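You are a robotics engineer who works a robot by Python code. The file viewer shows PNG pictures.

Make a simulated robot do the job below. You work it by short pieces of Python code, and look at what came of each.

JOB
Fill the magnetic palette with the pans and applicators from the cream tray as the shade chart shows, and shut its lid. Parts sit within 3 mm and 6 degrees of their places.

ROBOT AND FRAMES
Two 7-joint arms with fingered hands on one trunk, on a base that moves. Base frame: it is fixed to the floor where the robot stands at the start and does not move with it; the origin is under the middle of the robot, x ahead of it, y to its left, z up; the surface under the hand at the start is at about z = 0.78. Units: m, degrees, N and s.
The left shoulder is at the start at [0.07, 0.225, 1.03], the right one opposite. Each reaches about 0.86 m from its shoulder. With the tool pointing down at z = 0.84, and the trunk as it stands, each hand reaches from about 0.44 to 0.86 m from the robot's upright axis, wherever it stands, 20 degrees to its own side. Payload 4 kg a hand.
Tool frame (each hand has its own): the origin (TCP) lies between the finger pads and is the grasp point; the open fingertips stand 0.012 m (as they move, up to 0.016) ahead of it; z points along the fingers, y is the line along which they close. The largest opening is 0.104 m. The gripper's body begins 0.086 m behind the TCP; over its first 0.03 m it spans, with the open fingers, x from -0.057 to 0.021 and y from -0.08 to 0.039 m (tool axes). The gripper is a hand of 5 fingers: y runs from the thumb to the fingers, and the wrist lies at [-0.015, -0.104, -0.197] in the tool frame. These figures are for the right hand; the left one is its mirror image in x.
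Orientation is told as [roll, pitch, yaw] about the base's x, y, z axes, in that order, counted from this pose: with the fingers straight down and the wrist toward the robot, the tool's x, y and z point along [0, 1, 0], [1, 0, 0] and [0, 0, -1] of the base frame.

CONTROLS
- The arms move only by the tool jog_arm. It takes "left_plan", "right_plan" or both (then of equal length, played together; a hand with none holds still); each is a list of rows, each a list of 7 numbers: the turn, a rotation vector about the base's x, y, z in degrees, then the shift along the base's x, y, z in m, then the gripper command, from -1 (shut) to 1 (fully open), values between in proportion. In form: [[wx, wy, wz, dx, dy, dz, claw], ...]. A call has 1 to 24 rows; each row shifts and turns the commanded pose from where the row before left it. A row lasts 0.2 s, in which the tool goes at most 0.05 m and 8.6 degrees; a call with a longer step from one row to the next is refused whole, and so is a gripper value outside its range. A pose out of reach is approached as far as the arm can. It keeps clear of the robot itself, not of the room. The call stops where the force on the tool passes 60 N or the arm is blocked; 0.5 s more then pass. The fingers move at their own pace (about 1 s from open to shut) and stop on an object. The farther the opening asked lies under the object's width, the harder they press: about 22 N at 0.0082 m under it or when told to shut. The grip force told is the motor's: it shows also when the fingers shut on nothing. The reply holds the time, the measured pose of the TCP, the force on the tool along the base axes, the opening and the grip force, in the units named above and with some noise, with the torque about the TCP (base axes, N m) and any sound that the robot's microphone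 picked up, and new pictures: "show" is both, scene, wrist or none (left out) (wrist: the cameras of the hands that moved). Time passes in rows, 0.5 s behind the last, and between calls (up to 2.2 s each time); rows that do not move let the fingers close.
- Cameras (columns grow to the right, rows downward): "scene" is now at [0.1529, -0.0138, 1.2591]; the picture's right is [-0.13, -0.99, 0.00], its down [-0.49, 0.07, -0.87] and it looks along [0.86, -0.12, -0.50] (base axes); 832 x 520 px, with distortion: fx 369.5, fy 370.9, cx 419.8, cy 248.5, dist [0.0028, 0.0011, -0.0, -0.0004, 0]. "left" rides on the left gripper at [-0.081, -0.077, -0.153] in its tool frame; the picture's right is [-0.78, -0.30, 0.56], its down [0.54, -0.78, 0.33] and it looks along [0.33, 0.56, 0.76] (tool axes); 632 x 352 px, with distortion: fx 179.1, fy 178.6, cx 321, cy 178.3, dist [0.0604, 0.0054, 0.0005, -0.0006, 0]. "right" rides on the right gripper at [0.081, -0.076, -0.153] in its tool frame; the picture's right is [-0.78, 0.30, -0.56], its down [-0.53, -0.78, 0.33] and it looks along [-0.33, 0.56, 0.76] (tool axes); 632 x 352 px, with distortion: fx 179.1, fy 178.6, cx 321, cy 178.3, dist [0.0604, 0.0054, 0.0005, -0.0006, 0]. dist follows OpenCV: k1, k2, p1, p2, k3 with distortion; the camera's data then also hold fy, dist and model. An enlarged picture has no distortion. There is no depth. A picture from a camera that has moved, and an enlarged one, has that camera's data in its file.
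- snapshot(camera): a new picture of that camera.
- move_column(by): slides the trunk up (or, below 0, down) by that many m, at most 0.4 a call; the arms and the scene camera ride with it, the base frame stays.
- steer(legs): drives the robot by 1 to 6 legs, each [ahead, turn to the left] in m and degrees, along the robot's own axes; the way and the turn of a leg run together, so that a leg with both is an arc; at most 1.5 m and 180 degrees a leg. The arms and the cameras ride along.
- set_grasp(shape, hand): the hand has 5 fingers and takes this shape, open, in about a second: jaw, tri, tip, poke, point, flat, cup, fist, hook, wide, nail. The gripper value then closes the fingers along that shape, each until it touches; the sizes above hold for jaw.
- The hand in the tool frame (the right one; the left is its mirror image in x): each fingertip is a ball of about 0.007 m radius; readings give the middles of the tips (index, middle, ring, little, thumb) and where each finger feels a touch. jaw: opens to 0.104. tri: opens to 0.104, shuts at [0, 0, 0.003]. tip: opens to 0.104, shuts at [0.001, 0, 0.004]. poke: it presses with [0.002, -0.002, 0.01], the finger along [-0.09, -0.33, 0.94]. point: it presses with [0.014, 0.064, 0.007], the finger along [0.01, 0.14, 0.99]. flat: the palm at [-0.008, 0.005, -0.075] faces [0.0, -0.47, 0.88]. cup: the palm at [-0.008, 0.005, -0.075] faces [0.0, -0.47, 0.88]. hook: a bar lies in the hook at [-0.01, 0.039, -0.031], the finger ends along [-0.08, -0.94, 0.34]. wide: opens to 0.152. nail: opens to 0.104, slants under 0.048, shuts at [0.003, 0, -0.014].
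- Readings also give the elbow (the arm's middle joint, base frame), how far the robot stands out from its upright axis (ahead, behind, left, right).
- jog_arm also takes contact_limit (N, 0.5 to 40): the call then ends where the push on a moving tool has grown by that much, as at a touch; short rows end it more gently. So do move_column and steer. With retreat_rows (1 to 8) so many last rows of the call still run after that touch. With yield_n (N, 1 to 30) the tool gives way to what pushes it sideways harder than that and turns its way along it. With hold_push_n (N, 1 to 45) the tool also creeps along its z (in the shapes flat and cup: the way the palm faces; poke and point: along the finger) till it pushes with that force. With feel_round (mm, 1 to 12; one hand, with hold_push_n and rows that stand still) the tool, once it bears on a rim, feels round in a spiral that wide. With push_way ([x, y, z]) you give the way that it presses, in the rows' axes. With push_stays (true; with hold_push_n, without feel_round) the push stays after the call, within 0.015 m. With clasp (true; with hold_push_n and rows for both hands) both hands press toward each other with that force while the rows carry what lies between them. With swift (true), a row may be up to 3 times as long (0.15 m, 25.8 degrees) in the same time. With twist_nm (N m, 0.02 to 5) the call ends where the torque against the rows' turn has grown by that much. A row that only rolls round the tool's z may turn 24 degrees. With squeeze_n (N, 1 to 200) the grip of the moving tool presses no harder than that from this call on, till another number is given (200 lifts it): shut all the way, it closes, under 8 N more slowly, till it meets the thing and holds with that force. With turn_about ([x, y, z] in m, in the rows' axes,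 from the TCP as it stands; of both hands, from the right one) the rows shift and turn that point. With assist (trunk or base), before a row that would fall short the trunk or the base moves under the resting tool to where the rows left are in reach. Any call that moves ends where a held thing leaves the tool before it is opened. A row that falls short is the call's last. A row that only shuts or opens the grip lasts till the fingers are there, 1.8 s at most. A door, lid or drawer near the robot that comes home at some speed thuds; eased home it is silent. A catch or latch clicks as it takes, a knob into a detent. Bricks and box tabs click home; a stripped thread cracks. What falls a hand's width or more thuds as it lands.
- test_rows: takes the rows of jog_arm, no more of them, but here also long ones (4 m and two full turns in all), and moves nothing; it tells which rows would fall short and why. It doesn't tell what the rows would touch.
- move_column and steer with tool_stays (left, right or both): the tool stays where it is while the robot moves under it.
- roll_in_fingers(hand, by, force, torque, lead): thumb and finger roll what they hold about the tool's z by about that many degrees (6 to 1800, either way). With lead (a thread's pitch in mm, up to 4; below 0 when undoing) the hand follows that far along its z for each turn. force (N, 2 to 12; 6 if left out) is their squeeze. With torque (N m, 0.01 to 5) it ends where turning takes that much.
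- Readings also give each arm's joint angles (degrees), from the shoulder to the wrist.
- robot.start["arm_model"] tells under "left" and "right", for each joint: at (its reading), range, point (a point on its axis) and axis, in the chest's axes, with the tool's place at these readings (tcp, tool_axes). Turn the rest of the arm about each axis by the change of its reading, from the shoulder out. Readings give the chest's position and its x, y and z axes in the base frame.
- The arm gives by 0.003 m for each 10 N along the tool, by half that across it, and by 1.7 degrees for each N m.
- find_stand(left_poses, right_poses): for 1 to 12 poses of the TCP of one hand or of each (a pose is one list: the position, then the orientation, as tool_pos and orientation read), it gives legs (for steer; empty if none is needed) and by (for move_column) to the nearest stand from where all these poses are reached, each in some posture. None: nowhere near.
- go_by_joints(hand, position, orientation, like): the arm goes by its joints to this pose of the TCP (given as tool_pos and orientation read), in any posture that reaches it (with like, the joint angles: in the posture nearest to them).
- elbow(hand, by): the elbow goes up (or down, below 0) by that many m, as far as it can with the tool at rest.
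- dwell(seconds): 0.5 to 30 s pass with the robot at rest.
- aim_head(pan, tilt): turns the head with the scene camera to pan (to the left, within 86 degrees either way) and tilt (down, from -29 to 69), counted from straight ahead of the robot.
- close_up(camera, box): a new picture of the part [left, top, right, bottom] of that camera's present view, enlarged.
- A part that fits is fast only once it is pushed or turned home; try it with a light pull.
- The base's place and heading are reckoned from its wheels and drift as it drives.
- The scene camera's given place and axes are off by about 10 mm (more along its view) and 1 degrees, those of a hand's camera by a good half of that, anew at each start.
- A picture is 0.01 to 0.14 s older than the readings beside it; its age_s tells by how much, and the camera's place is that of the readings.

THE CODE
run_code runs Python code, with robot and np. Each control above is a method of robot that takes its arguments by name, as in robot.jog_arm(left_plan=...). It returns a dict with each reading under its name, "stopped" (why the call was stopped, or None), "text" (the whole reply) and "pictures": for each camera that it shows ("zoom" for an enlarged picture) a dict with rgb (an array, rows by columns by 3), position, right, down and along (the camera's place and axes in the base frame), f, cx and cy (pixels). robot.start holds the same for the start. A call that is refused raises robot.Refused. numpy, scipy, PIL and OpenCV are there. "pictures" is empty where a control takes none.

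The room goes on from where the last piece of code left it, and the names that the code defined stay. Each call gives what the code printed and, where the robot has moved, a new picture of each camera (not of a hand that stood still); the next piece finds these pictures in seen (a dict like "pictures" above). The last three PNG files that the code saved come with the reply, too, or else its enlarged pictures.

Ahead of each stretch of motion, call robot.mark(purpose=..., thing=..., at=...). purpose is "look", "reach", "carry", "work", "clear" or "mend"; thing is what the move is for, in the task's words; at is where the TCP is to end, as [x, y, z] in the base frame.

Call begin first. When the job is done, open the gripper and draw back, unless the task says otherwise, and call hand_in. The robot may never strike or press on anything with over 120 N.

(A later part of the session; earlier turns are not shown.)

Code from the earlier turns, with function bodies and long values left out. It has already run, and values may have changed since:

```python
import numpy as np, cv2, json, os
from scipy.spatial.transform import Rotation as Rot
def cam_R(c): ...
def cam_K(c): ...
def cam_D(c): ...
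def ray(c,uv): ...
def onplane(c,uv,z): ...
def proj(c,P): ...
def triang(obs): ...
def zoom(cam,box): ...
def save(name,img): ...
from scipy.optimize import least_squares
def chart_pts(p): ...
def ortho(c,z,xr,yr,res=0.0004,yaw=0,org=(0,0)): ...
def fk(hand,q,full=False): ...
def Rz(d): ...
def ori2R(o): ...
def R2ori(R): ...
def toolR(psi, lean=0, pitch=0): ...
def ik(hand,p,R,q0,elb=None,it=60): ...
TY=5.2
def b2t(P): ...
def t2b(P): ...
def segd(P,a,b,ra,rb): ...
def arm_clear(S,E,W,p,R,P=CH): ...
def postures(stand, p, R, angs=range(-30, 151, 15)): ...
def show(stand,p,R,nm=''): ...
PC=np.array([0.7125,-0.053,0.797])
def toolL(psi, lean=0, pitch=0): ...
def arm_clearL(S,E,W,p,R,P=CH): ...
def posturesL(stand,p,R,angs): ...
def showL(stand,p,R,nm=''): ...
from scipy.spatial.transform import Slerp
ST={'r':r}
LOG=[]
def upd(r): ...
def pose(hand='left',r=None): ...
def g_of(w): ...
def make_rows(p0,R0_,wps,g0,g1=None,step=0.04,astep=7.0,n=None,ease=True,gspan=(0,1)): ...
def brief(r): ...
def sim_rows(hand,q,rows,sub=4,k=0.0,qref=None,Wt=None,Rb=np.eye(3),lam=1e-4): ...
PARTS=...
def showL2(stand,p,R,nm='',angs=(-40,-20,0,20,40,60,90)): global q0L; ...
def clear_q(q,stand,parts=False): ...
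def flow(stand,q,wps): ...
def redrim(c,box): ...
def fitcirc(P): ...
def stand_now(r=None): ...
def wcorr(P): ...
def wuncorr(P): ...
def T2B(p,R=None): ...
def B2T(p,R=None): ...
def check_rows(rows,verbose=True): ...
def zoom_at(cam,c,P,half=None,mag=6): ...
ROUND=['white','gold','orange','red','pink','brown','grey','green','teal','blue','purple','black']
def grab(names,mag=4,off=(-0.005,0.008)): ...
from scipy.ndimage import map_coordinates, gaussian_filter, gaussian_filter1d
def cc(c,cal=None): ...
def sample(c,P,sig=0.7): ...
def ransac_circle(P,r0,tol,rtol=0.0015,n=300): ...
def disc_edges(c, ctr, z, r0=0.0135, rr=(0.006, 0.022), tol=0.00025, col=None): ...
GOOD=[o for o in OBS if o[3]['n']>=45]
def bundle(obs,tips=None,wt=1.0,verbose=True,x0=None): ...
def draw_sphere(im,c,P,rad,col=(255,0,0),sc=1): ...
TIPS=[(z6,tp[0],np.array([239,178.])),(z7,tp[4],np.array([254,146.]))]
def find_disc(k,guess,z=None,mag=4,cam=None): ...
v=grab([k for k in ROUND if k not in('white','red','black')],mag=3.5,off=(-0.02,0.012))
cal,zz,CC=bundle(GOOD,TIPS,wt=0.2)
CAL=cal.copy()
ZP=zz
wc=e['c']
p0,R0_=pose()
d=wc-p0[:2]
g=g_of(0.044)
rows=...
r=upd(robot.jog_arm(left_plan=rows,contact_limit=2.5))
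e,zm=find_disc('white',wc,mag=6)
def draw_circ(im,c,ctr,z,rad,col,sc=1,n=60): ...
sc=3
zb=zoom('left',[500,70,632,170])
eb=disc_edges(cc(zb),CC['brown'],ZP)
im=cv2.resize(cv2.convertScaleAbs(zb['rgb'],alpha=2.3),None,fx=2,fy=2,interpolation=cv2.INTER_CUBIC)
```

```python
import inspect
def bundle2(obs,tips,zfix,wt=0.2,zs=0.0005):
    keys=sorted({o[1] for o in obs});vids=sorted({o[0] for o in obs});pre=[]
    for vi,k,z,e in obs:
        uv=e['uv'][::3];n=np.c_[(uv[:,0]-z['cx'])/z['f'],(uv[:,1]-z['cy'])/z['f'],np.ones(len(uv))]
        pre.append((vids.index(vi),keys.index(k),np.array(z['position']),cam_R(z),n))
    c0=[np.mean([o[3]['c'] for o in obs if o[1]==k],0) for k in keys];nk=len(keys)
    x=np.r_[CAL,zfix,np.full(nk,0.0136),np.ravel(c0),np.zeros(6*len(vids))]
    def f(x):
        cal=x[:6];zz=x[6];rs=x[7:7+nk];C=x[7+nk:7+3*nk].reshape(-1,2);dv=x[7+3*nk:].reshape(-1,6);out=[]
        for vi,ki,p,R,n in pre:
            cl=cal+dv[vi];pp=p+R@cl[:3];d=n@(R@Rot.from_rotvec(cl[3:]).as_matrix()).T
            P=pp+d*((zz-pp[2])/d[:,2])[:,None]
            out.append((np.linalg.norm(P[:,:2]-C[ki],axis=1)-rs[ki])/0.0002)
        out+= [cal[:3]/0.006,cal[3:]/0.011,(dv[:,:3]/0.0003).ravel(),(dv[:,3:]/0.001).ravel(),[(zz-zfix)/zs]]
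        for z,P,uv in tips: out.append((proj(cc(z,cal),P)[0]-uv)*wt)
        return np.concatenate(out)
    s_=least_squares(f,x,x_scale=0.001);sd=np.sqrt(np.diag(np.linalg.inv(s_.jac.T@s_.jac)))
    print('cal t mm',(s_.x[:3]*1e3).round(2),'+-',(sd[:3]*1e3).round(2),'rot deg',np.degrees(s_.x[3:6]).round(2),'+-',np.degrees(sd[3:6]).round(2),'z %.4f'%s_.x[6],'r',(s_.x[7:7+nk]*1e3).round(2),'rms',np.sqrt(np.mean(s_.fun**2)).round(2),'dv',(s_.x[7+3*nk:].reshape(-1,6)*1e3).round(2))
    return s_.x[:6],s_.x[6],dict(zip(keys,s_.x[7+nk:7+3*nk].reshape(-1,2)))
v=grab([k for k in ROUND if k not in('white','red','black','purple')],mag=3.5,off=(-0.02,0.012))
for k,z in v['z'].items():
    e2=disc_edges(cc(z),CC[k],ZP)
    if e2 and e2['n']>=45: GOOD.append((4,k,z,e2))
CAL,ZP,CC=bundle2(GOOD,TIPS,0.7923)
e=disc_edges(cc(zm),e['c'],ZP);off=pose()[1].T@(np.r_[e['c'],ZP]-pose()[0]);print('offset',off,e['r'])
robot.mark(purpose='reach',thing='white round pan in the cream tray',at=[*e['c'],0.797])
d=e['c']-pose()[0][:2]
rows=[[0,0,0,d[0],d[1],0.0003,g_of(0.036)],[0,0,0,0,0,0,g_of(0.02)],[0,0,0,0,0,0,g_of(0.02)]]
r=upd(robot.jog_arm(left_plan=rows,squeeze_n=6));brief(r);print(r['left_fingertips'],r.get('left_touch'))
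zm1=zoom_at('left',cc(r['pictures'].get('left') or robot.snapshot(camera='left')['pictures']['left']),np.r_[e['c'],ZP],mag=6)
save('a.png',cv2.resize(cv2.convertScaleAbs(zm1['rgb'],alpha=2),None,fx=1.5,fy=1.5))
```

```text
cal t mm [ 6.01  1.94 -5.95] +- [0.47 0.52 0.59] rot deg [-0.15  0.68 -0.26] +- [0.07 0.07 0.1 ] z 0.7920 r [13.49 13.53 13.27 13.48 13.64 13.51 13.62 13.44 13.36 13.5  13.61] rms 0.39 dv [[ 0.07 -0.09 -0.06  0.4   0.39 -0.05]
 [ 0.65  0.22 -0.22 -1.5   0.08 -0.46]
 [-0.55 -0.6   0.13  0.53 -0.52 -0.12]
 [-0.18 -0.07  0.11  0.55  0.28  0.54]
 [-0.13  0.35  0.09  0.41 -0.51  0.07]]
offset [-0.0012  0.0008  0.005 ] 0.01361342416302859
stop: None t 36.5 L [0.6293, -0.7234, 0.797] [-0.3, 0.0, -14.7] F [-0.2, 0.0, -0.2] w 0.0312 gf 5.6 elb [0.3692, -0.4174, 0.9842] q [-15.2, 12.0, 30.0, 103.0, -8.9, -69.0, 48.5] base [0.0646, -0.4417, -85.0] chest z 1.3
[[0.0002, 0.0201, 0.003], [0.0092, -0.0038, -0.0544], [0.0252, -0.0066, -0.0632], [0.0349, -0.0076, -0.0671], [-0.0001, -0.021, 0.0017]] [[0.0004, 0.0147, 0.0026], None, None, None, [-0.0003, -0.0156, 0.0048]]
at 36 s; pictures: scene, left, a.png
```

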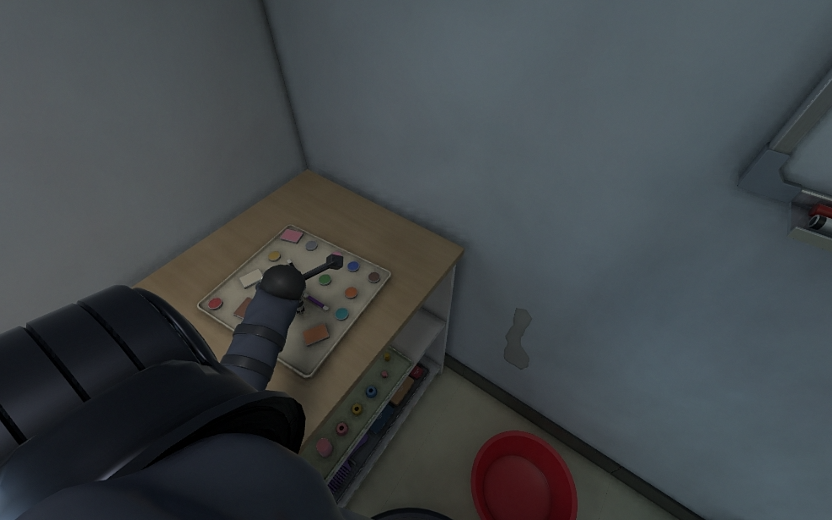

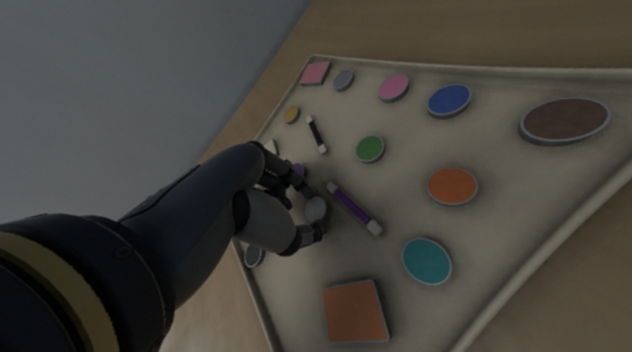

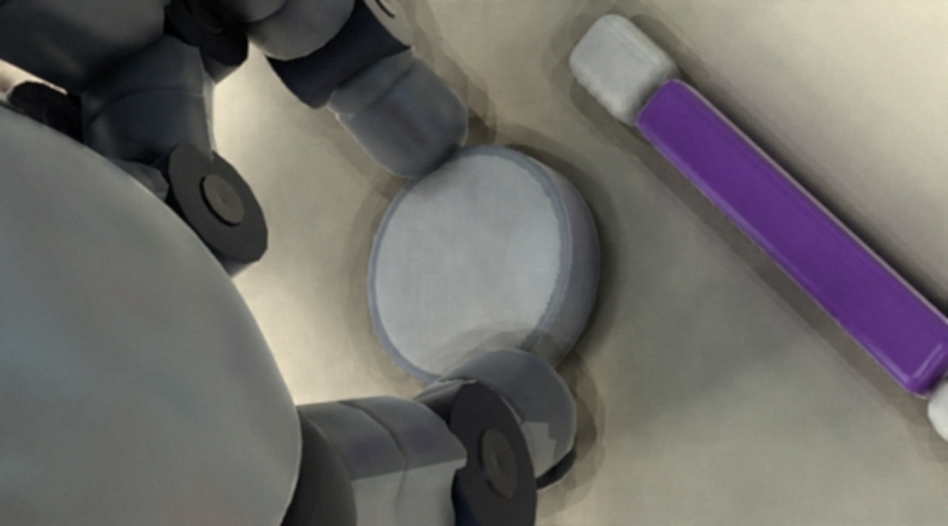

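```python
def toolcam(c,r=None):
    # calibrated camera expressed in the tool frame
    p,R=pose('left',r);d=cc(c);d['position']=R.T@(d['position']-p)
    for k in('right','down','along'): d[k]=R.T@d[k]
    return d
def fit_disc3d(c,uv,x0,rad=0.0136):
    d=ray(c,uv);p=np.array(c['position'])
    def f(x):
        n=np.array([x[3],x[4],1.]);n/=np.linalg.norm(n);t=((x[:3]-p)@n)/(d@n)
        return (np.linalg.norm(p+d*t[:,None]-x[:3],axis=1)-rad)/0.0001
    s_=least_squares(f,np.r_[x0,0,0],loss='soft_l1',x_scale=[.001,.001,.001,.02,.02])
    return s_.x,np.sqrt(np.mean(s_.fun**2))*0.1
def held_disc(zm_,r=None,z0=0.005):
    t=toolcam(zm_,r);e=disc_edges(t,[0,0],z0,tol=0.0005)
    if e is None: print('no disc');return None
    x,rms=fit_disc3d(t,e['uv'],np.r_[e['c'],z0])
    print('flat fit',(e['c']*1e3).round(2),'r',round(e['r']*1e3,2),'n',e['n'],'| 3d',(x[:3]*1e3).round(2),'tilt deg',np.degrees(x[3:]).round(1),'rms',round(rms,3))
    return x,e
held_disc(zm,LOG[-2]);held_disc(zm1)
robot.mark(purpose='carry',thing='white round pan to its well',at=[0.629,-0.723,0.83])
g=g_of(0.02)
r=upd(robot.jog_arm(left_plan=[[0,0,0,0,0,0.006,g],[0,0,0,0,0,0.012,g],[0,0,0,0,0,0.012,g]]));brief(r);print(r['left_fingertips'],r.get('left_touch'))
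c=robot.snapshot(camera='left')['pictures']['left']
zm2=zoom_at('left',cc(c),pose()[0]-[0,0,0.005],mag=6);held_disc(zm2)
save('a.png',cv2.resize(cv2.convertScaleAbs(zm2['rgb'],alpha=2),None,fx=1.5,fy=1.5))
```

```text
flat fit [-1.25  0.79] r 13.63 n 67 | 3d [-1.19  0.85  5.12] tilt deg [0.6 0. ] rms 0.062
flat fit [ 0.3  -0.93] r 13.65 n 59 | 3d [ 0.14 -0.99  4.78] tilt deg [ 1.3 -1. ] rms 0.063
stop: stopped in row 3 (left hand): the held thing left the tool; the commanded pose is now the measured one t 37.8 L [0.6272, -0.7236, 0.8259] [-0.3, 0.0, -14.7] F [0.3, 0.6, 0.0] w 0.0191 gf 6.0 elb [0.3687, -0.4163, 0.987] q [-15.3, 12.6, 31.0, 107.8, -7.5, -73.8, 46.9] base [0.0646, -0.4417, -85.0] chest z 1.3
[[-0.0009, 0.0107, 0.0015], [0.0088, -0.0038, -0.0523], [0.0248, -0.0069, -0.0594], [0.0366, -0.0077, -0.0647], [-0.0017, -0.0104, 0.0009]] None
flat fit [  3.72 -11.21] r 12.54 n 25 | 3d [10.89 -5.51 17.23] tilt deg [ 0.3 -0.7] rms 0.255
at 38 s; pictures: scene, left, a.png
```

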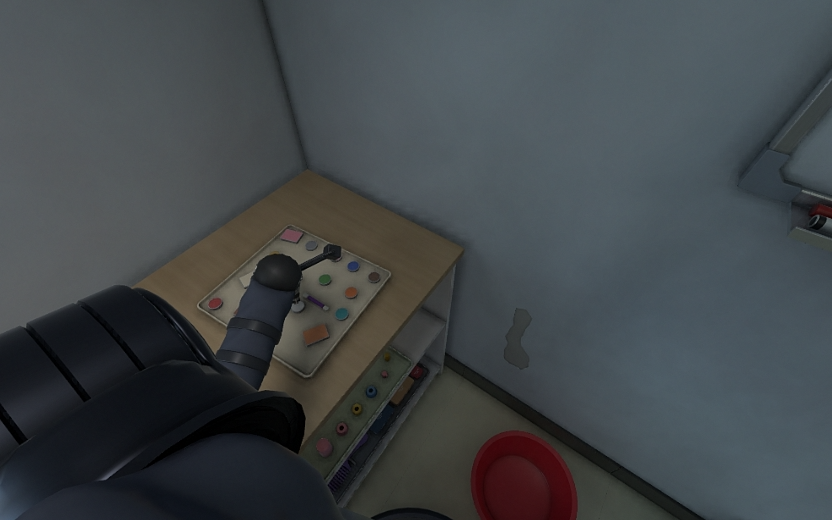

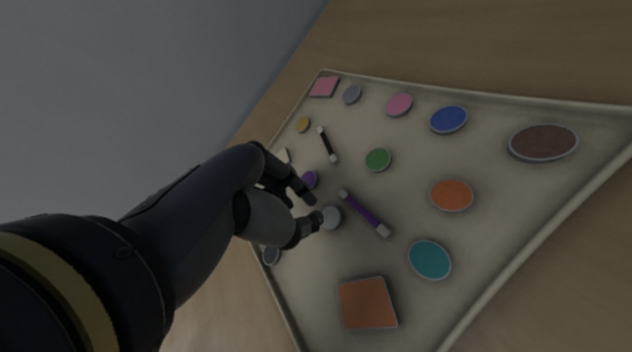

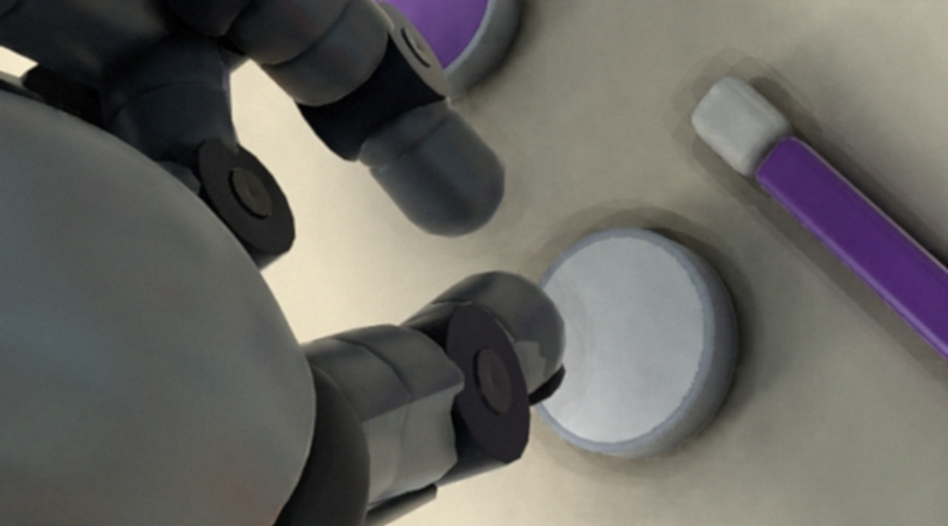

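```python
robot.mark(purpose='mend',thing='white round pan, grip anew with the nails',at=[0.629,-0.723,0.80])
r=upd(robot.set_grasp(shape='nail',hand='left'));brief(r);print(r['left_fingertips'])
e,zm=find_disc('white',wc,mag=5);print(e and (e['c'],e['r'],e['n']),wc)
wc=e['c'].copy();p0,R0_=pose();d=wc-p0[:2];g=g_of(0.042)
rows=[[0,0,0,d[0]/2,d[1]/2,-0.004,g_of(0.07)],[0,0,0,d[0]/2,d[1]/2,-0.006,g],[0,0,0,0,0,-0.004,g],[0,0,0,0,0,0,g]]
r=upd(robot.jog_arm(left_plan=rows));brief(r);print(r['left_fingertips'])
e,zm=find_disc('white',wc,mag=5);print(e and (e['c'],e['r'],e['n'],pose()[1].T@(np.r_[e['c'],ZP]-pose()[0])))
zt=zoom_at('left',cc(zm if False else robot.snapshot(camera='left')['pictures']['left']),pose()[0],mag=4.5)
save('a.png',cv2.resize(cv2.convertScaleAbs(zt['rgb'],alpha=2.2),None,fx=1.5,fy=1.5))
zs=zoom('scene',[230,260,370,350]);save('b.png',cv2.convertScaleAbs(zs['rgb'],alpha=1.8))
```

```text
stop: None t 38.7 L [0.627, -0.7235, 0.8257] [-0.3, 0.0, -14.7] F [-0.2, 0.3, -0.8] w 0.0933 gf 0.0 elb [0.3687, -0.4163, 0.987] q [-15.3, 12.6, 31.0, 107.8, -7.5, -73.8, 46.9] base [0.0646, -0.4417, -85.0] chest z 1.3
[[-0.0007, 0.0563, 0.0028], [0.0084, -0.004, -0.0473], [0.0247, -0.0068, -0.0584], [0.0355, -0.0095, -0.0639], [0.0006, -0.0582, 0.0019]]
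(array([ 0.6224, -0.7237]), np.float64(0.013543400605655447), 66) [ 0.6274 -0.7227]
stop: None t 40.6 L [0.6222, -0.7235, 0.8109] [-0.3, 0.0, -14.7] F [0.3, 0.2, 0.6] w 0.0474 gf 6.5 elb [0.3662, -0.4144, 0.9829] q [-15.4, 11.6, 30.3, 106.1, -8.8, -71.6, 47.7] base [0.0646, -0.4417, -85.0] chest z 1.3
[[-0.0009, 0.0276, -0.0142], [0.0084, -0.004, -0.0473], [0.0248, -0.0077, -0.0552], [0.0364, -0.0086, -0.0615], [-0.0004, -0.0313, -0.0112]]
(array([ 0.6234, -0.7223]), np.float64(0.013626762451089784), 68, array([0.0015, 0.0008, 0.0189]))
at 41 s; pictures: scene, left, a.png, b.png
```

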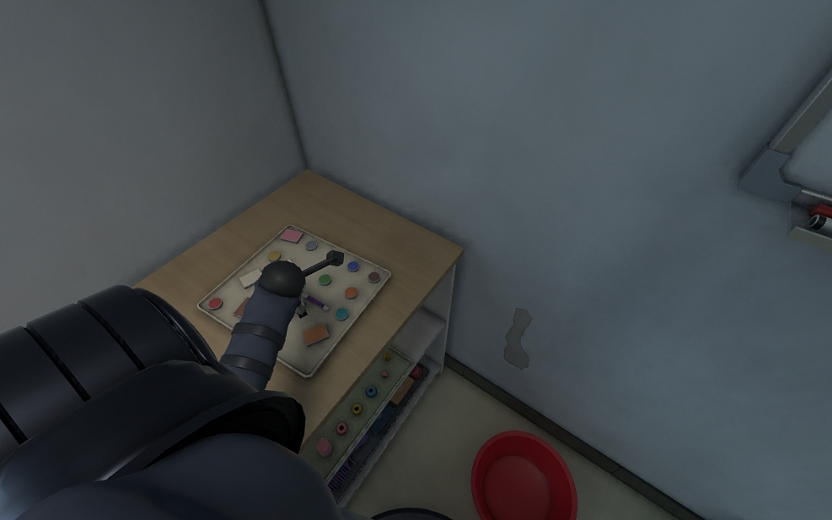

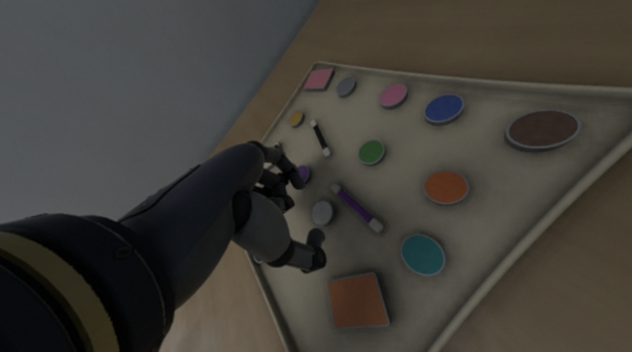

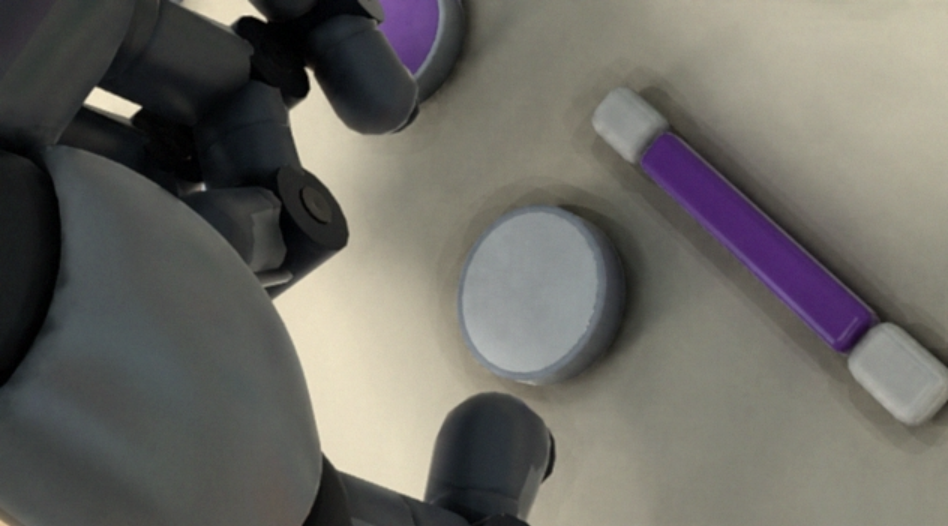

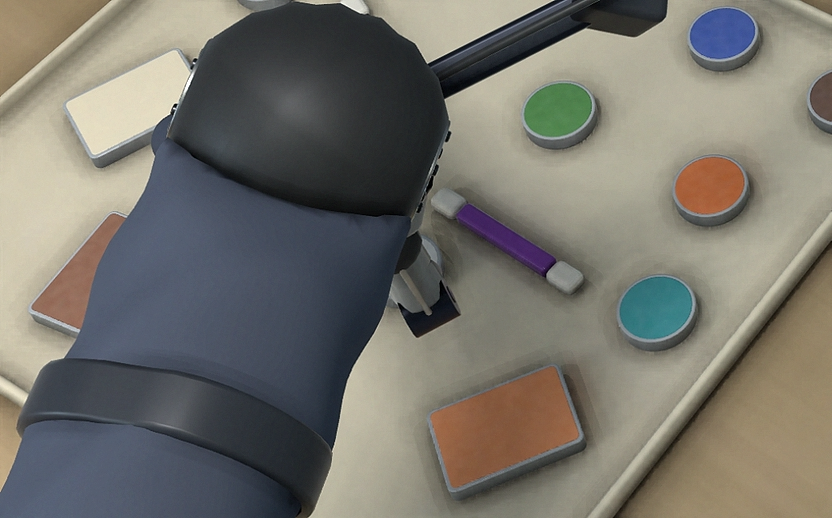

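```python
wc=e['c'].copy();p0,R0_=pose();tgt=np.r_[wc,0]-R0_@np.array([-0.0005,-0.0012,0]);d=tgt[:2]-p0[:2];g=g_of(0.042)
robot.mark(purpose='mend',thing='white round pan, grip anew with the nails',at=[*tgt[:2],0.782])
rows=[[0,0,0,d[0]/2,d[1]/2,-0.006,g],[0,0,0,d[0]/2,d[1]/2,-0.006,g],[0,0,0,0,0,-0.006,g],[0,0,0,0,0,-0.004,g]]+[[0,0,0,0,0,-0.002,g]]*6
r=upd(robot.jog_arm(left_plan=rows,contact_limit=3));brief(r);print(r['left_fingertips'],r.get('left_touch'))
c=robot.snapshot(camera='left')['pictures']['left']
zm=zoom_at('left',cc(c),np.r_[wc,ZP],mag=5);held_disc(zm,z0=pose()[0][2]-ZP)
save('a.png',cv2.resize(cv2.convertScaleAbs(zm['rgb'],alpha=2.2),None,fx=1.5,fy=1.5))
```

```text
stop: None t 43.0 L [0.626, -0.7227, 0.7785] [-0.3, -0.1, -14.7] F [0.3, 0.3, 1.6] w 0.0415 gf 0.0 elb [0.3773, -0.4105, 0.9914] q [-16.8, 13.7, 27.0, 100.3, -9.1, -66.3, 53.0] base [0.0646, -0.4417, -85.0] chest z 1.2999
[[-0.0009, 0.0276, -0.0142], [0.0085, -0.004, -0.0472], [0.0259, -0.0065, -0.0556], [0.0364, -0.0086, -0.0615], [-0.0018, -0.0291, -0.0151]] [[-0.0054, 0.025, -0.0062], None, None, None, None]
flat fit [-2.08 -2.21] r 13.56 n 66 | 3d [ -1.58  -1.72 -12.66] tilt deg [ 0.6 -0. ] rms 0.052
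at 43 s; pictures: scene, left, a.png
```

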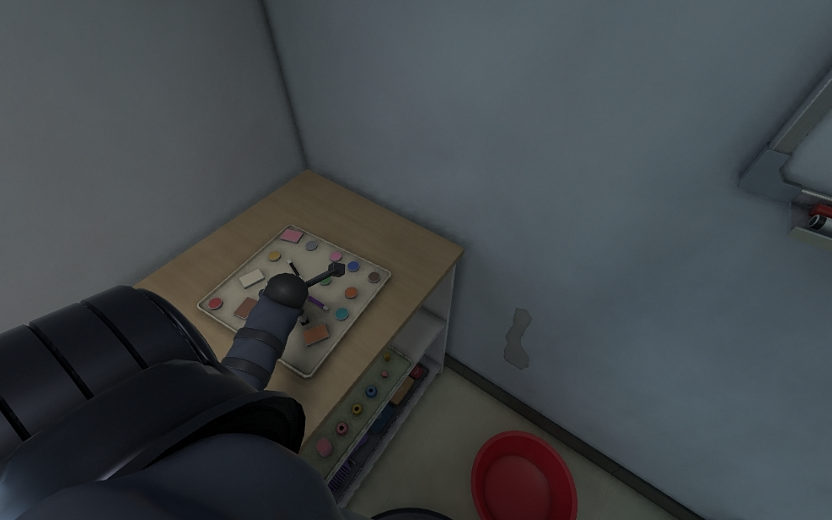

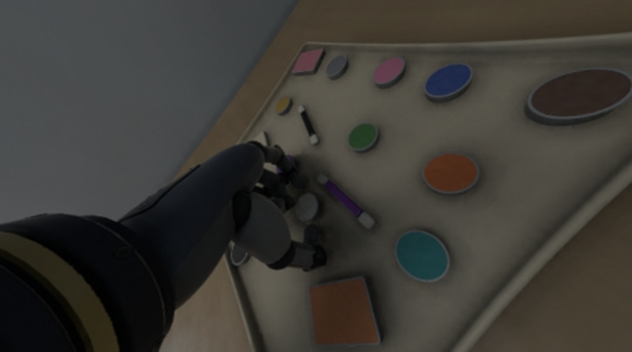

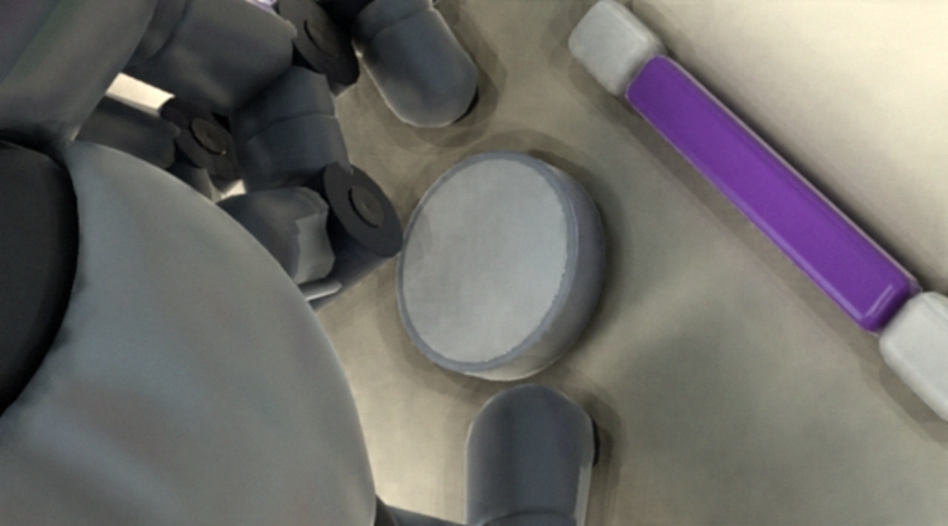

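```python
r=upd(robot.jog_arm(left_plan=[[0,0,0,0,0,0,-1]]*2,squeeze_n=5,hold_push_n=3));brief(r);print(r['left_fingertips'],r.get('left_touch'))
def look_held(mag=5,name='a.png'):
    c=robot.snapshot(camera='left')['pictures']['left'];p,R=pose()
    zm=zoom_at('left',cc(c),p+R@np.array([-0.002,0,-0.013]),mag=mag)
    if name: save(name,cv2.resize(cv2.convertScaleAbs(zm['rgb'],alpha=2.2),None,fx=1.5,fy=1.5))
    return zm
zm=look_held();held_disc(zm,z0=-0.013)
```

```text
stop: None t 45.0 L [0.625, -0.721, 0.7761] [-0.5, -0.2, -14.7] F [0.6, -0.4, 3.3] w 0.025 gf 4.8 elb [0.3773, -0.4105, 0.9914] q [-16.7, 13.6, 27.0, 100.1, -9.2, -65.9, 53.1] base [0.0646, -0.4417, -85.0] chest z 1.2982
[[-0.0022, 0.0194, -0.0146], [0.0091, -0.0039, -0.0567], [0.0256, -0.0076, -0.0631], [0.0363, -0.007, -0.0675], [-0.0034, -0.0211, -0.0156]] [[-0.0033, 0.0142, -0.011], None, None, None, [-0.0011, -0.0151, -0.0127]]
flat fit [-1.67 -0.03] r 13.82 n 55 | 3d [ -2.81  -1.08 -14.81] tilt deg [ 0.9 -0.5] rms 0.084
at 45 s; pictures: scene, left, a.png
```

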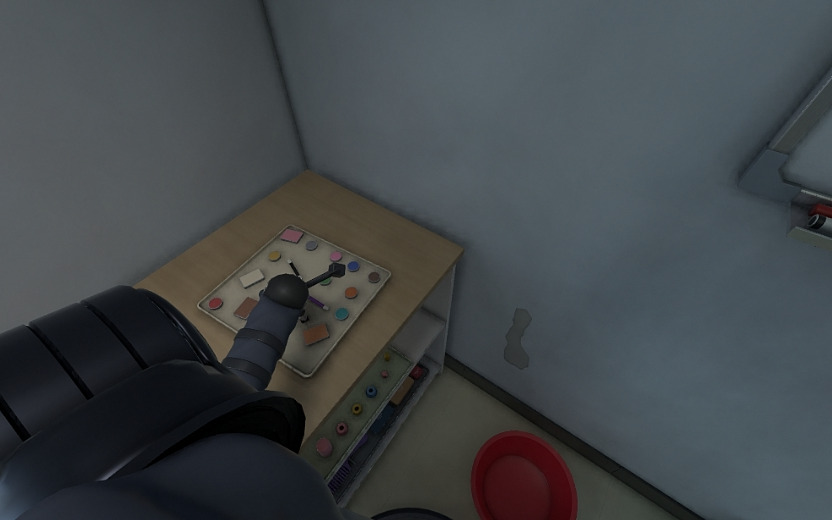

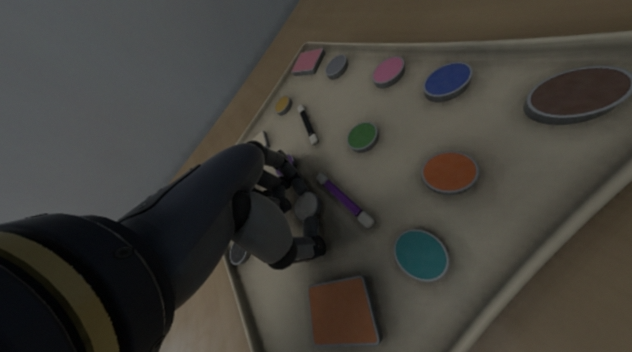

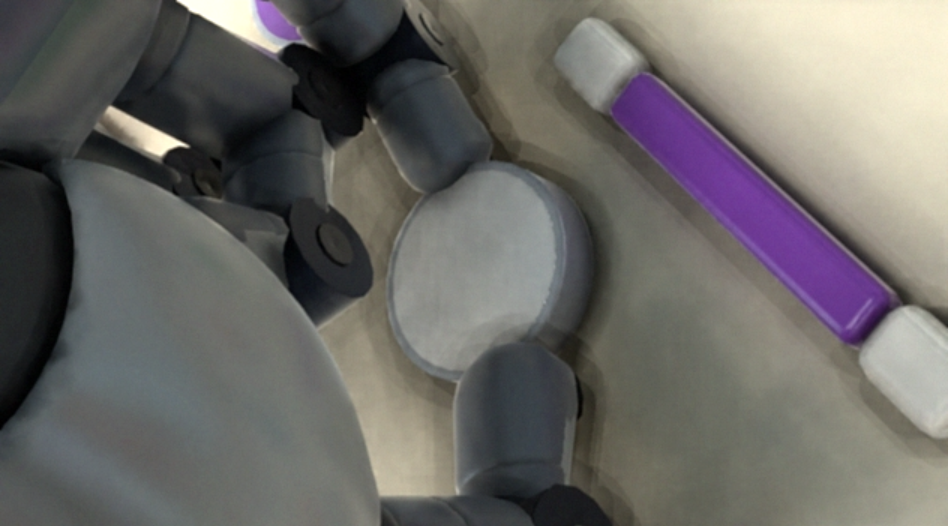

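```python
robot.mark(purpose='carry',thing='white round pan to its well',at=[0.625,-0.721,0.80])
r=upd(robot.jog_arm(left_plan=[[0,0,0,0,0,0.008,-1]]*3));brief(r);print(r['left_fingertips'],r.get('left_touch'))
zm=look_held();held_disc(zm,z0=-0.0145)
```

```text
stop: None t 46.0 L [0.6258, -0.7231, 0.8] [-0.3, 0.0, -14.8] F [0.5, 0.1, 0.4] w 0.0245 gf 4.7 elb [0.3788, -0.4078, 0.9878] q [-17.0, 14.2, 27.9, 104.1, -7.9, -69.9, 51.7] base [0.0646, -0.4417, -85.0] chest z 1.299
[[-0.0027, 0.0189, -0.0133], [0.0087, -0.0026, -0.0569], [0.0255, -0.0052, -0.0631], [0.037, -0.0059, -0.069], [-0.0017, -0.0213, -0.0157]] [[-0.0031, 0.0138, -0.014], None, None, None, [-0.002, -0.0148, -0.0132]]
flat fit [-1.5  -2.97] r 13.42 n 54 | 3d [ -0.15  -1.62 -12.31] tilt deg [ 1.2 -0.8] rms 0.086
at 46 s; pictures: scene, left, a.png
```

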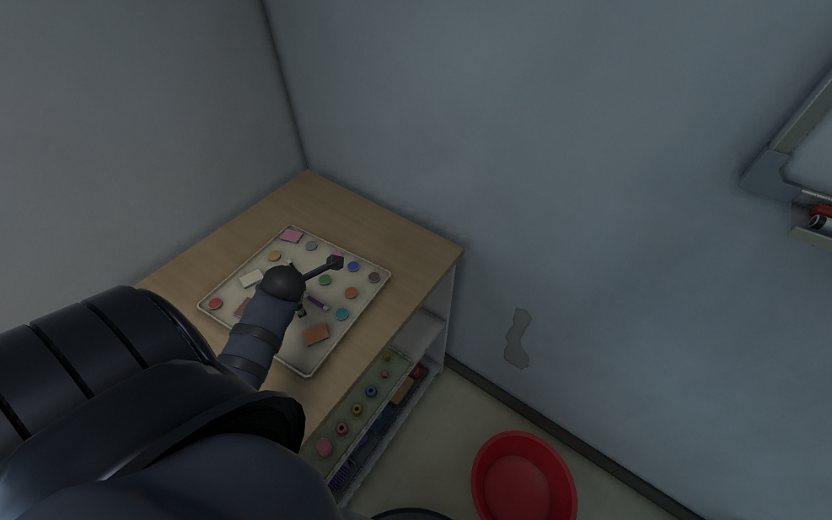

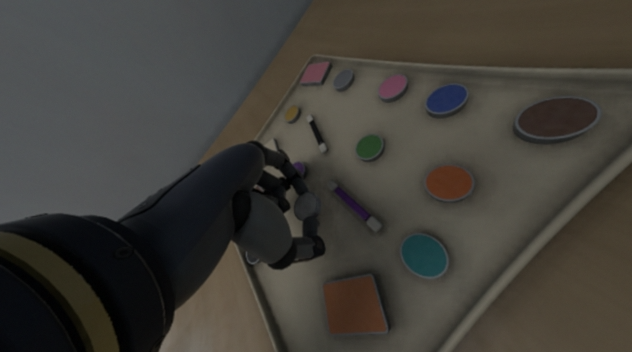

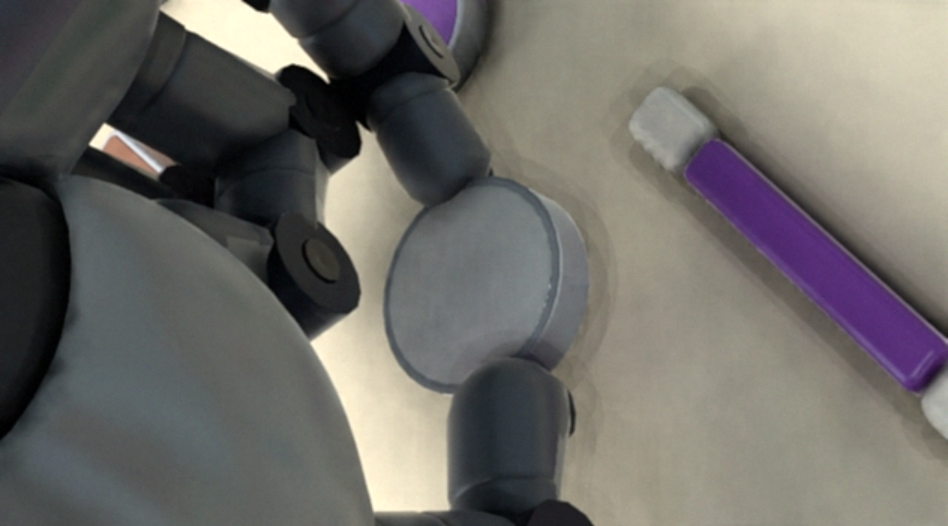

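```python
def ride_pose(psi=-65,ahead=0.40,left=0.375,z=0.98):
    x,y,h=ST['r']['robot x, y, heading'];return np.array([x,y,0])+Rz(h)@np.array([ahead,left,z]),Rz(h)@toolL(psi+90)
p0,R0_=pose();pr,Rr=ride_pose(-60)
rows=make_rows(p0,R0_,[(p0+(pr-p0)*np.array([0.15,0.15,0.35]),Slerp([0,1],Rot.from_matrix([R0_,Rr]))(0.25).as_matrix()),(pr,Rr)],-1)
check_rows(rows)
robot.mark(purpose='carry',thing='white round pan to its well',at=pr.tolist())
r=upd(robot.jog_arm(left_plan=rows));brief(r);print(r['left_fingertips'],r.get('left_touch'),r['stands out'])
print([ (v,clear_q(r['left_joint angles'],[stand_now()[0],v,-90,1.3],True)[0].round(3)) for v in (-0.2,0.0,0.2)])
zm=look_held();held_disc(zm,z0=-0.0145)
robot.mark(purpose='look',thing='the floor behind, before reversing to the palette',at=pr.tolist())
r=upd(robot.aim_head(pan=-86,tilt=42))
```

```text
rows 8 clear [ 29.  34. 183. 218. 260. 246.] swivel end 32 q end [ -9.  27.  13. 135.  12. -96.  33.]
stop: None t 48.0 L [0.4724, -0.8055, 0.9799] [0.0, 0.1, -54.8] F [0.6, 0.3, 0.1] w 0.0244 gf 4.8 elb [0.4452, -0.4536, 1.0082] q [-8.5, 26.8, 13.2, 134.8, 11.4, -96.7, 33.2] base [0.0646, -0.4417, -85.0] chest z 1.2991
[[-0.0027, 0.0189, -0.0133], [0.0087, -0.0026, -0.0569], [0.0255, -0.0052, -0.0631], [0.037, -0.0059, -0.069], [-0.0017, -0.0213, -0.0157]] [[-0.0027, 0.0139, -0.0136], None, None, None, [-0.0018, -0.0147, -0.0134]] [0.458, 0.27, 0.447, 0.604]
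[(-0.2, array([0.03 , 0.035, 0.111, 0.212, 0.118, 0.121])), (0.0, array([0.032, 0.037, 0.091, 0.212, 0.064, 0.1  ])), (0.2, array([0.171, 0.132, 0.091, 0.212, 0.064, 0.1  ]))]
flat fit [-1.29  0.65] r 14.28 n 43 | 3d [ -6.72  -4.32 -23.14] tilt deg [-1.  -0.9] rms 0.079
at 50 s; pictures: scene, left, a.png
```

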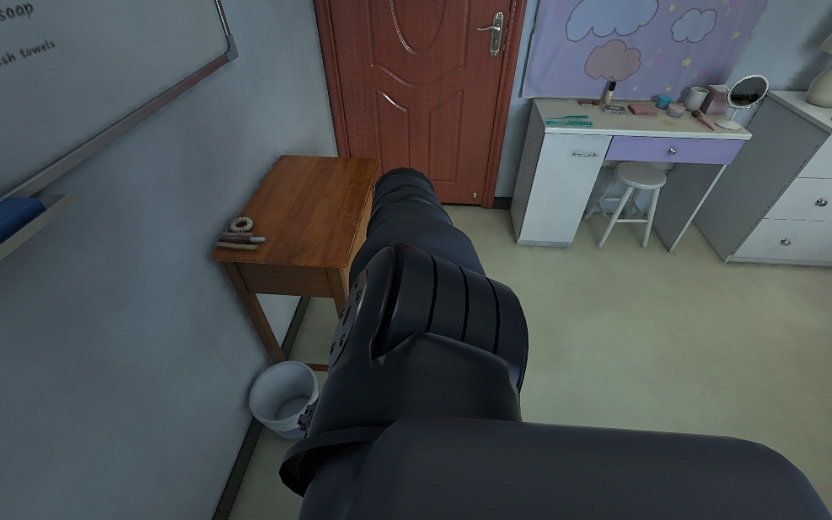

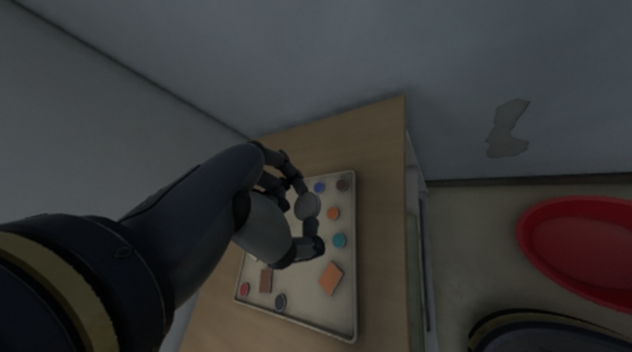

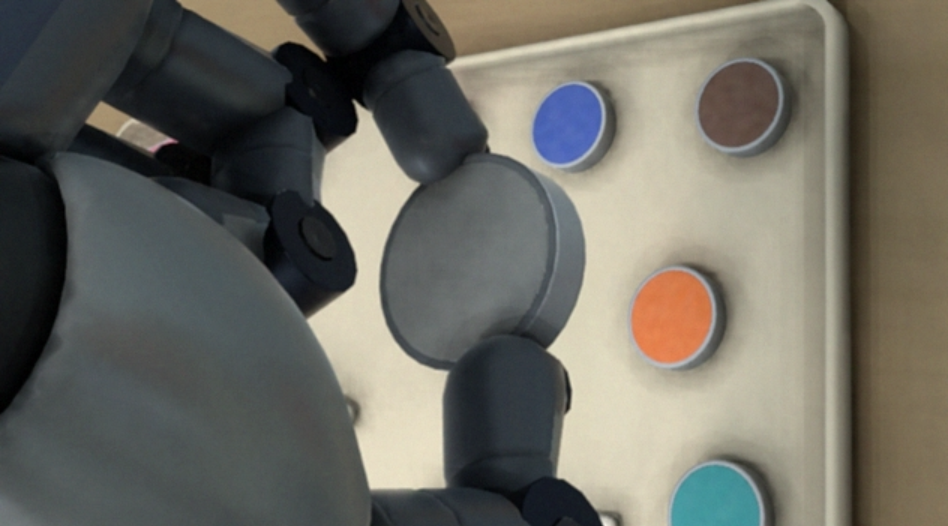

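```python
robot.mark(purpose='carry',thing='white round pan to its well',at=T2B([0.40,-0.04,0.98]).tolist())
r=upd(robot.elbow(hand='left',by=-0.05));brief(r)
cl=[clear_q(r['left_joint angles'],[stand_now()[0],v,-90,1.3]) for v in (-0.2,0.0,0.2)];print(cl)
if min(c[0] for c in cl)>0.035:
    r=upd(robot.aim_head(pan=55,tilt=48))
    r=upd(robot.steer(legs=[[-0.80,0]]));brief(r);print(stand_now(),r.get('left_touch'))
    Lp=robot.snapshot(camera='left')['pictures']['left']
    uv=proj(cc(Lp),T2B(PC+np.array([[.1,.14,0],[.1,-.14,0],[-.1,-.14,0],[-.1,.14,0]])));print(uv)
    zp=zoom('left',[max(0,uv[:,0].min()),max(0,uv[:,1].min()),uv[:,0].max(),min(352,uv[:,1].max())])
    save('a.png',cv2.convertScaleAbs(zp['rgb'],alpha=1.6))
```

```text
stop: None t 51.6 L [0.4719, -0.8054, 0.9796] [0.0, 0.0, -54.9] F [-1.4, 0.7, 0.9] w 0.0243 gf 5.5 elb [0.3366, -0.4955, 0.9676] q [-1.8, 5.6, 22.2, 134.9, -0.1, -98.8, 9.8] base [0.0646, -0.4417, -85.0] chest z 1.2992
[(np.float64(0.11032425130276115), np.float64(6.504991761651226), array([ 0.289 , -0.2781,  0.972 ])), (np.float64(0.06439118525803324), np.float64(6.504991761651226), array([ 0.289 , -0.0781,  0.972 ])), (np.float64(0.06439118525803322), np.float64(6.504991761651226), array([0.289 , 0.1219, 0.972 ]))]
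stop: None t 58.6 L [0.3998, -0.0078, 0.9791] [0.2, -0.1, -54.7] F [0.5, 0.2, -0.3] w 0.0249 gf 4.7 elb [0.2649, 0.3024, 0.9718] q [-1.8, 5.7, 22.1, 134.8, -0.1, -98.7, 9.8] base [-0.0042, 0.3604, -84.9] chest z 1.2984
[np.float64(0.02848126742909289), np.float64(0.35929739409802647), np.float64(-90.10000000000001), 1.2984] [[-0.0027, 0.0139, -0.0137], None, None, None, [-0.0018, -0.0165, -0.0145]]
[[224.7042 265.8412]
 [251.2915 173.3303]
 [296.1321 167.1095]
 [273.648  282.5935]]
at 59 s; pictures: scene, right, left, a.png
```

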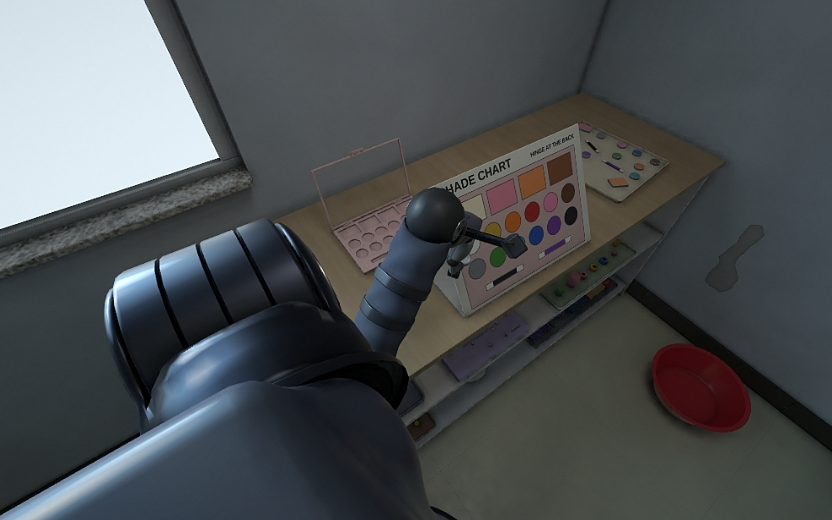

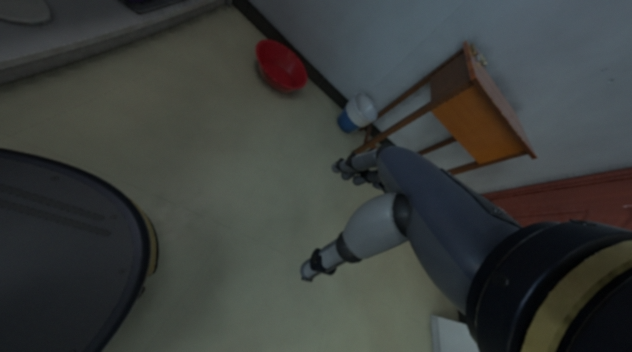

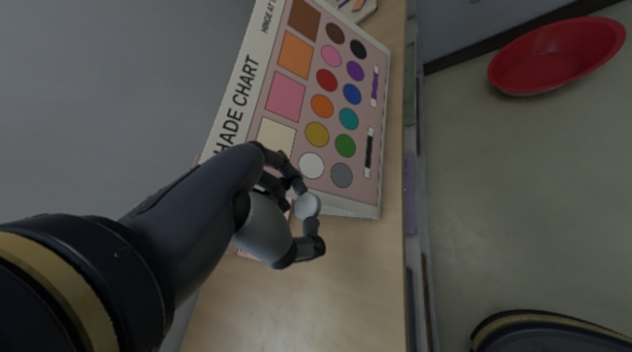

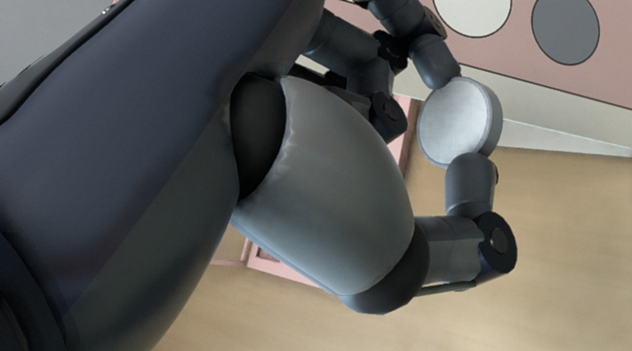

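```python
S6=seen['scene'];L6=cc(Lp)
print('chart BL left cam',B2T(onplane(L6,[[380,218],[390,52]],0.782)))
print('chart scene',B2T(onplane(S6,[[463,316],[591,241]],0.782)),'pal',B2T(onplane(S6,[[363,272],[333,231]],0.79)))
print('table edge',B2T(onplane(L6,[[402,200],[406,20]],0.78)))
p0,R0_=pose();w=PC+[.013,.10,0]
wps=[T2B([0.53,0.035,0.96],toolL(-60)),T2B([w[0]-0.02,w[1]+0.003,0.87],toolL(-60))]
rows=make_rows(p0,R0_,wps,-1);m=check_rows(rows)
robot.mark(purpose='carry',thing='white round pan to its well',at=T2B([w[0],w[1],0.79]).tolist())
if m>0.025:
    r=upd(robot.jog_arm(left_plan=rows));brief(r)
    Lp2=robot.snapshot(camera='left')['pictures']['left']
    uv=proj(cc(Lp2),T2B(PC+np.array([[.1,.14,0],[.1,-.14,0],[-.1,-.14,0],[-.1,.14,0]])));print(uv)
    zp2=zoom('left',[max(0,uv[:,0].min()),max(0,uv[:,1].min()),uv[:,0].max(),min(352,uv[:,1].max())])
    save('a.png',cv2.convertScaleAbs(zp2['rgb'],alpha=1.6))
```

```text
chart BL left cam [[ 0.3849 -0.0682  0.782 ]
 [ 0.3755 -0.4857  0.782 ]]
chart scene [[ 0.4047 -0.0795  0.782 ]
 [ 0.3858 -0.5039  0.782 ]] pal [[0.6375 0.0443 0.79  ]
 [0.8069 0.0412 0.79  ]]
table edge [[ 0.3468 -0.1035  0.78  ]
 [ 0.3415 -0.5692  0.78  ]]
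rows 10 clear [327. 183.  81. 124.  31. 103.] swivel end 25 q end [ -9.  27.  58.  86.  38. -70. -25.]
stop: None t 61.2 L [0.6985, 0.1134, 0.8703] [0.2, 0.1, -54.8] F [0.4, 0.4, 0.1] w 0.0248 gf 4.9 elb [0.3963, 0.3831, 1.0272] q [-14.8, 29.7, 54.4, 86.3, 41.7, -65.7, -20.0] base [-0.0041, 0.3603, -85.0] chest z 1.2992
[[282.3462 239.0138]
 [308.1682 101.2217]
 [415.7242  56.2591]
 [423.3121 263.3856]]
at 61 s; pictures: scene, left, a.png
```

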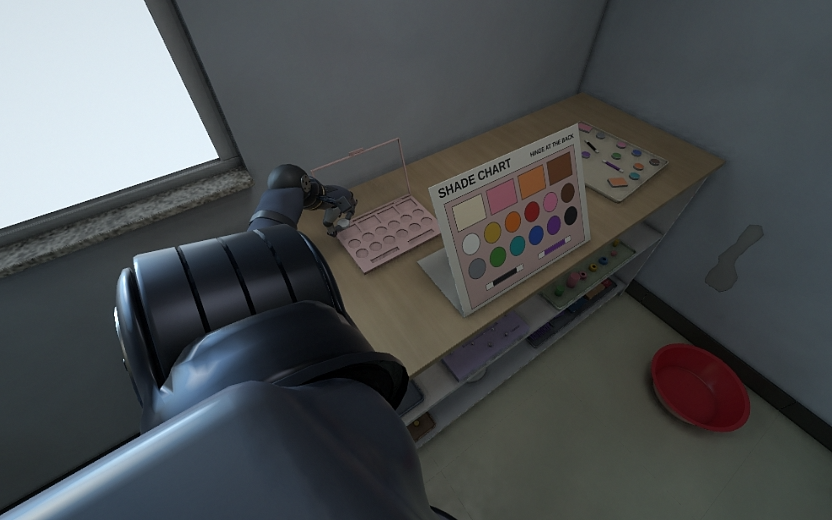

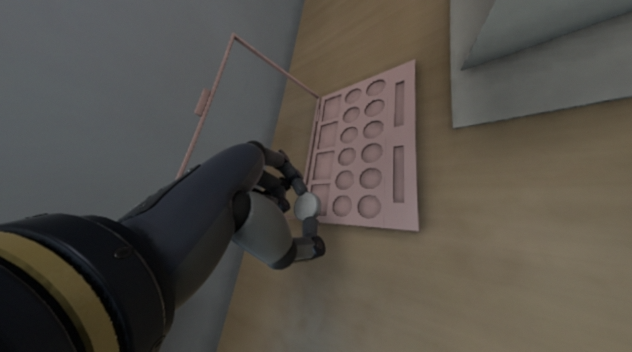

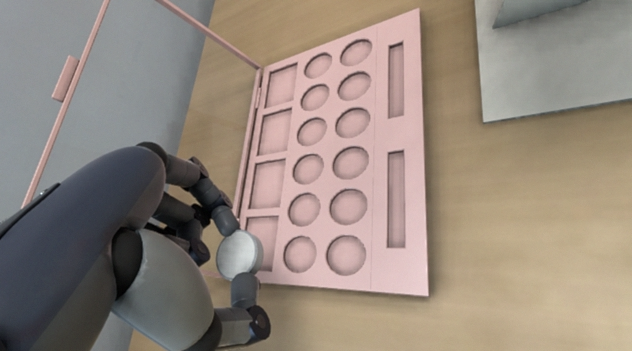

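```python
def tiles(P,mag=4,c=None):
    c=c or robot.snapshot(camera='left')['pictures']['left'];uv=proj(cc(c),P)
    x0,y0=np.maximum(uv.min(0),0);x1,y1=np.minimum(uv.max(0),[632,352]);w,h=632/mag,352/mag
    nx=max(1,int(np.ceil((x1-x0-w*0.1)/(w*0.88))));ny=max(1,int(np.ceil((y1-y0-h*0.1)/(h*0.88))));out=[]
    xs=np.linspace(x0+w/2,x1-w/2,nx) if nx>1 else [(x0+x1)/2];ys=np.linspace(y0+h/2,y1-h/2,ny) if ny>1 else [(y0+y1)/2]
    for x in xs:
        for y in ys:
            x=np.clip(x,w/2,632-w/2);y=np.clip(y,h/2,352-h/2)
            out.append(zoom('left',np.round([x-w/2,y-h/2,x+w/2,y+h/2])))
    return out
def msample(ts,P,raw=False):
    sh=P.shape[:-1];P=P.reshape(-1,3);best=np.full(len(P),-1e9);out=np.full((len(P),3),np.nan,np.float32)
    for t in ts:
        c=t if raw else cc(t);Q=(P-c['position'])@cam_R(c);u=Q[:,0]/Q[:,2]*c['f']+c['cx'];v=Q[:,1]/Q[:,2]*c['f']+c['cy']
        H,W=t['rgb'].shape[:2];m=np.minimum(np.minimum(u,W-1-u),np.minimum(v,H-1-v));ok=(m>best)&(m>0)&(Q[:,2]>0)
        if '_f' not in t: t['_f']=gaussian_filter(t['rgb'].astype(np.float32),(0.6,0.6,0))
        for k in range(3): out[ok,k]=map_coordinates(t['_f'][...,k],[v[ok],u[ok]],order=1)
        best[ok]=m[ok]
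    return out.reshape(sh+(3,))
def P2B(pal,uvz):
    uvz=np.array(uvz,float);return uvz@Rz(pal[2]).T+np.array([pal[0],pal[1],pal[3]])
def B2P(pal,P): return (np.array(P,float)-np.array([pal[0],pal[1],pal[3]]))@Rz(pal[2])
def pal_ortho(ts,pal,ur=(-0.1,0.1),vr=(-0.14,0.14),res=0.0002,dz=0,gain=1.6):
    U,V=np.meshgrid(np.arange(ur[1],ur[0],-res),np.arange(vr[1],vr[0],-res),indexing='ij')
    im=msample(ts,P2B(pal,np.stack([U,V,np.full(U.shape,dz)],-1)))
    return np.clip(np.nan_to_num(im)*gain,0,255).astype(np.uint8)
PAL=np.r_[T2B(PC)[:2],TY,0.793]
box=lambda pal:P2B(pal,[[.1,.135,0],[.1,-.135,0],[-.095,-.135,0],[-.095,.135,0]])
TS1=tiles(box(PAL),mag=4.5,c=Lp2);print(len(TS1))
save('a.png',pal_ortho(TS1,PAL,ur=(-0.115,0.105),vr=(-0.15,0.15)))
```

```text
3
at 61 s; pictures: a.png
```

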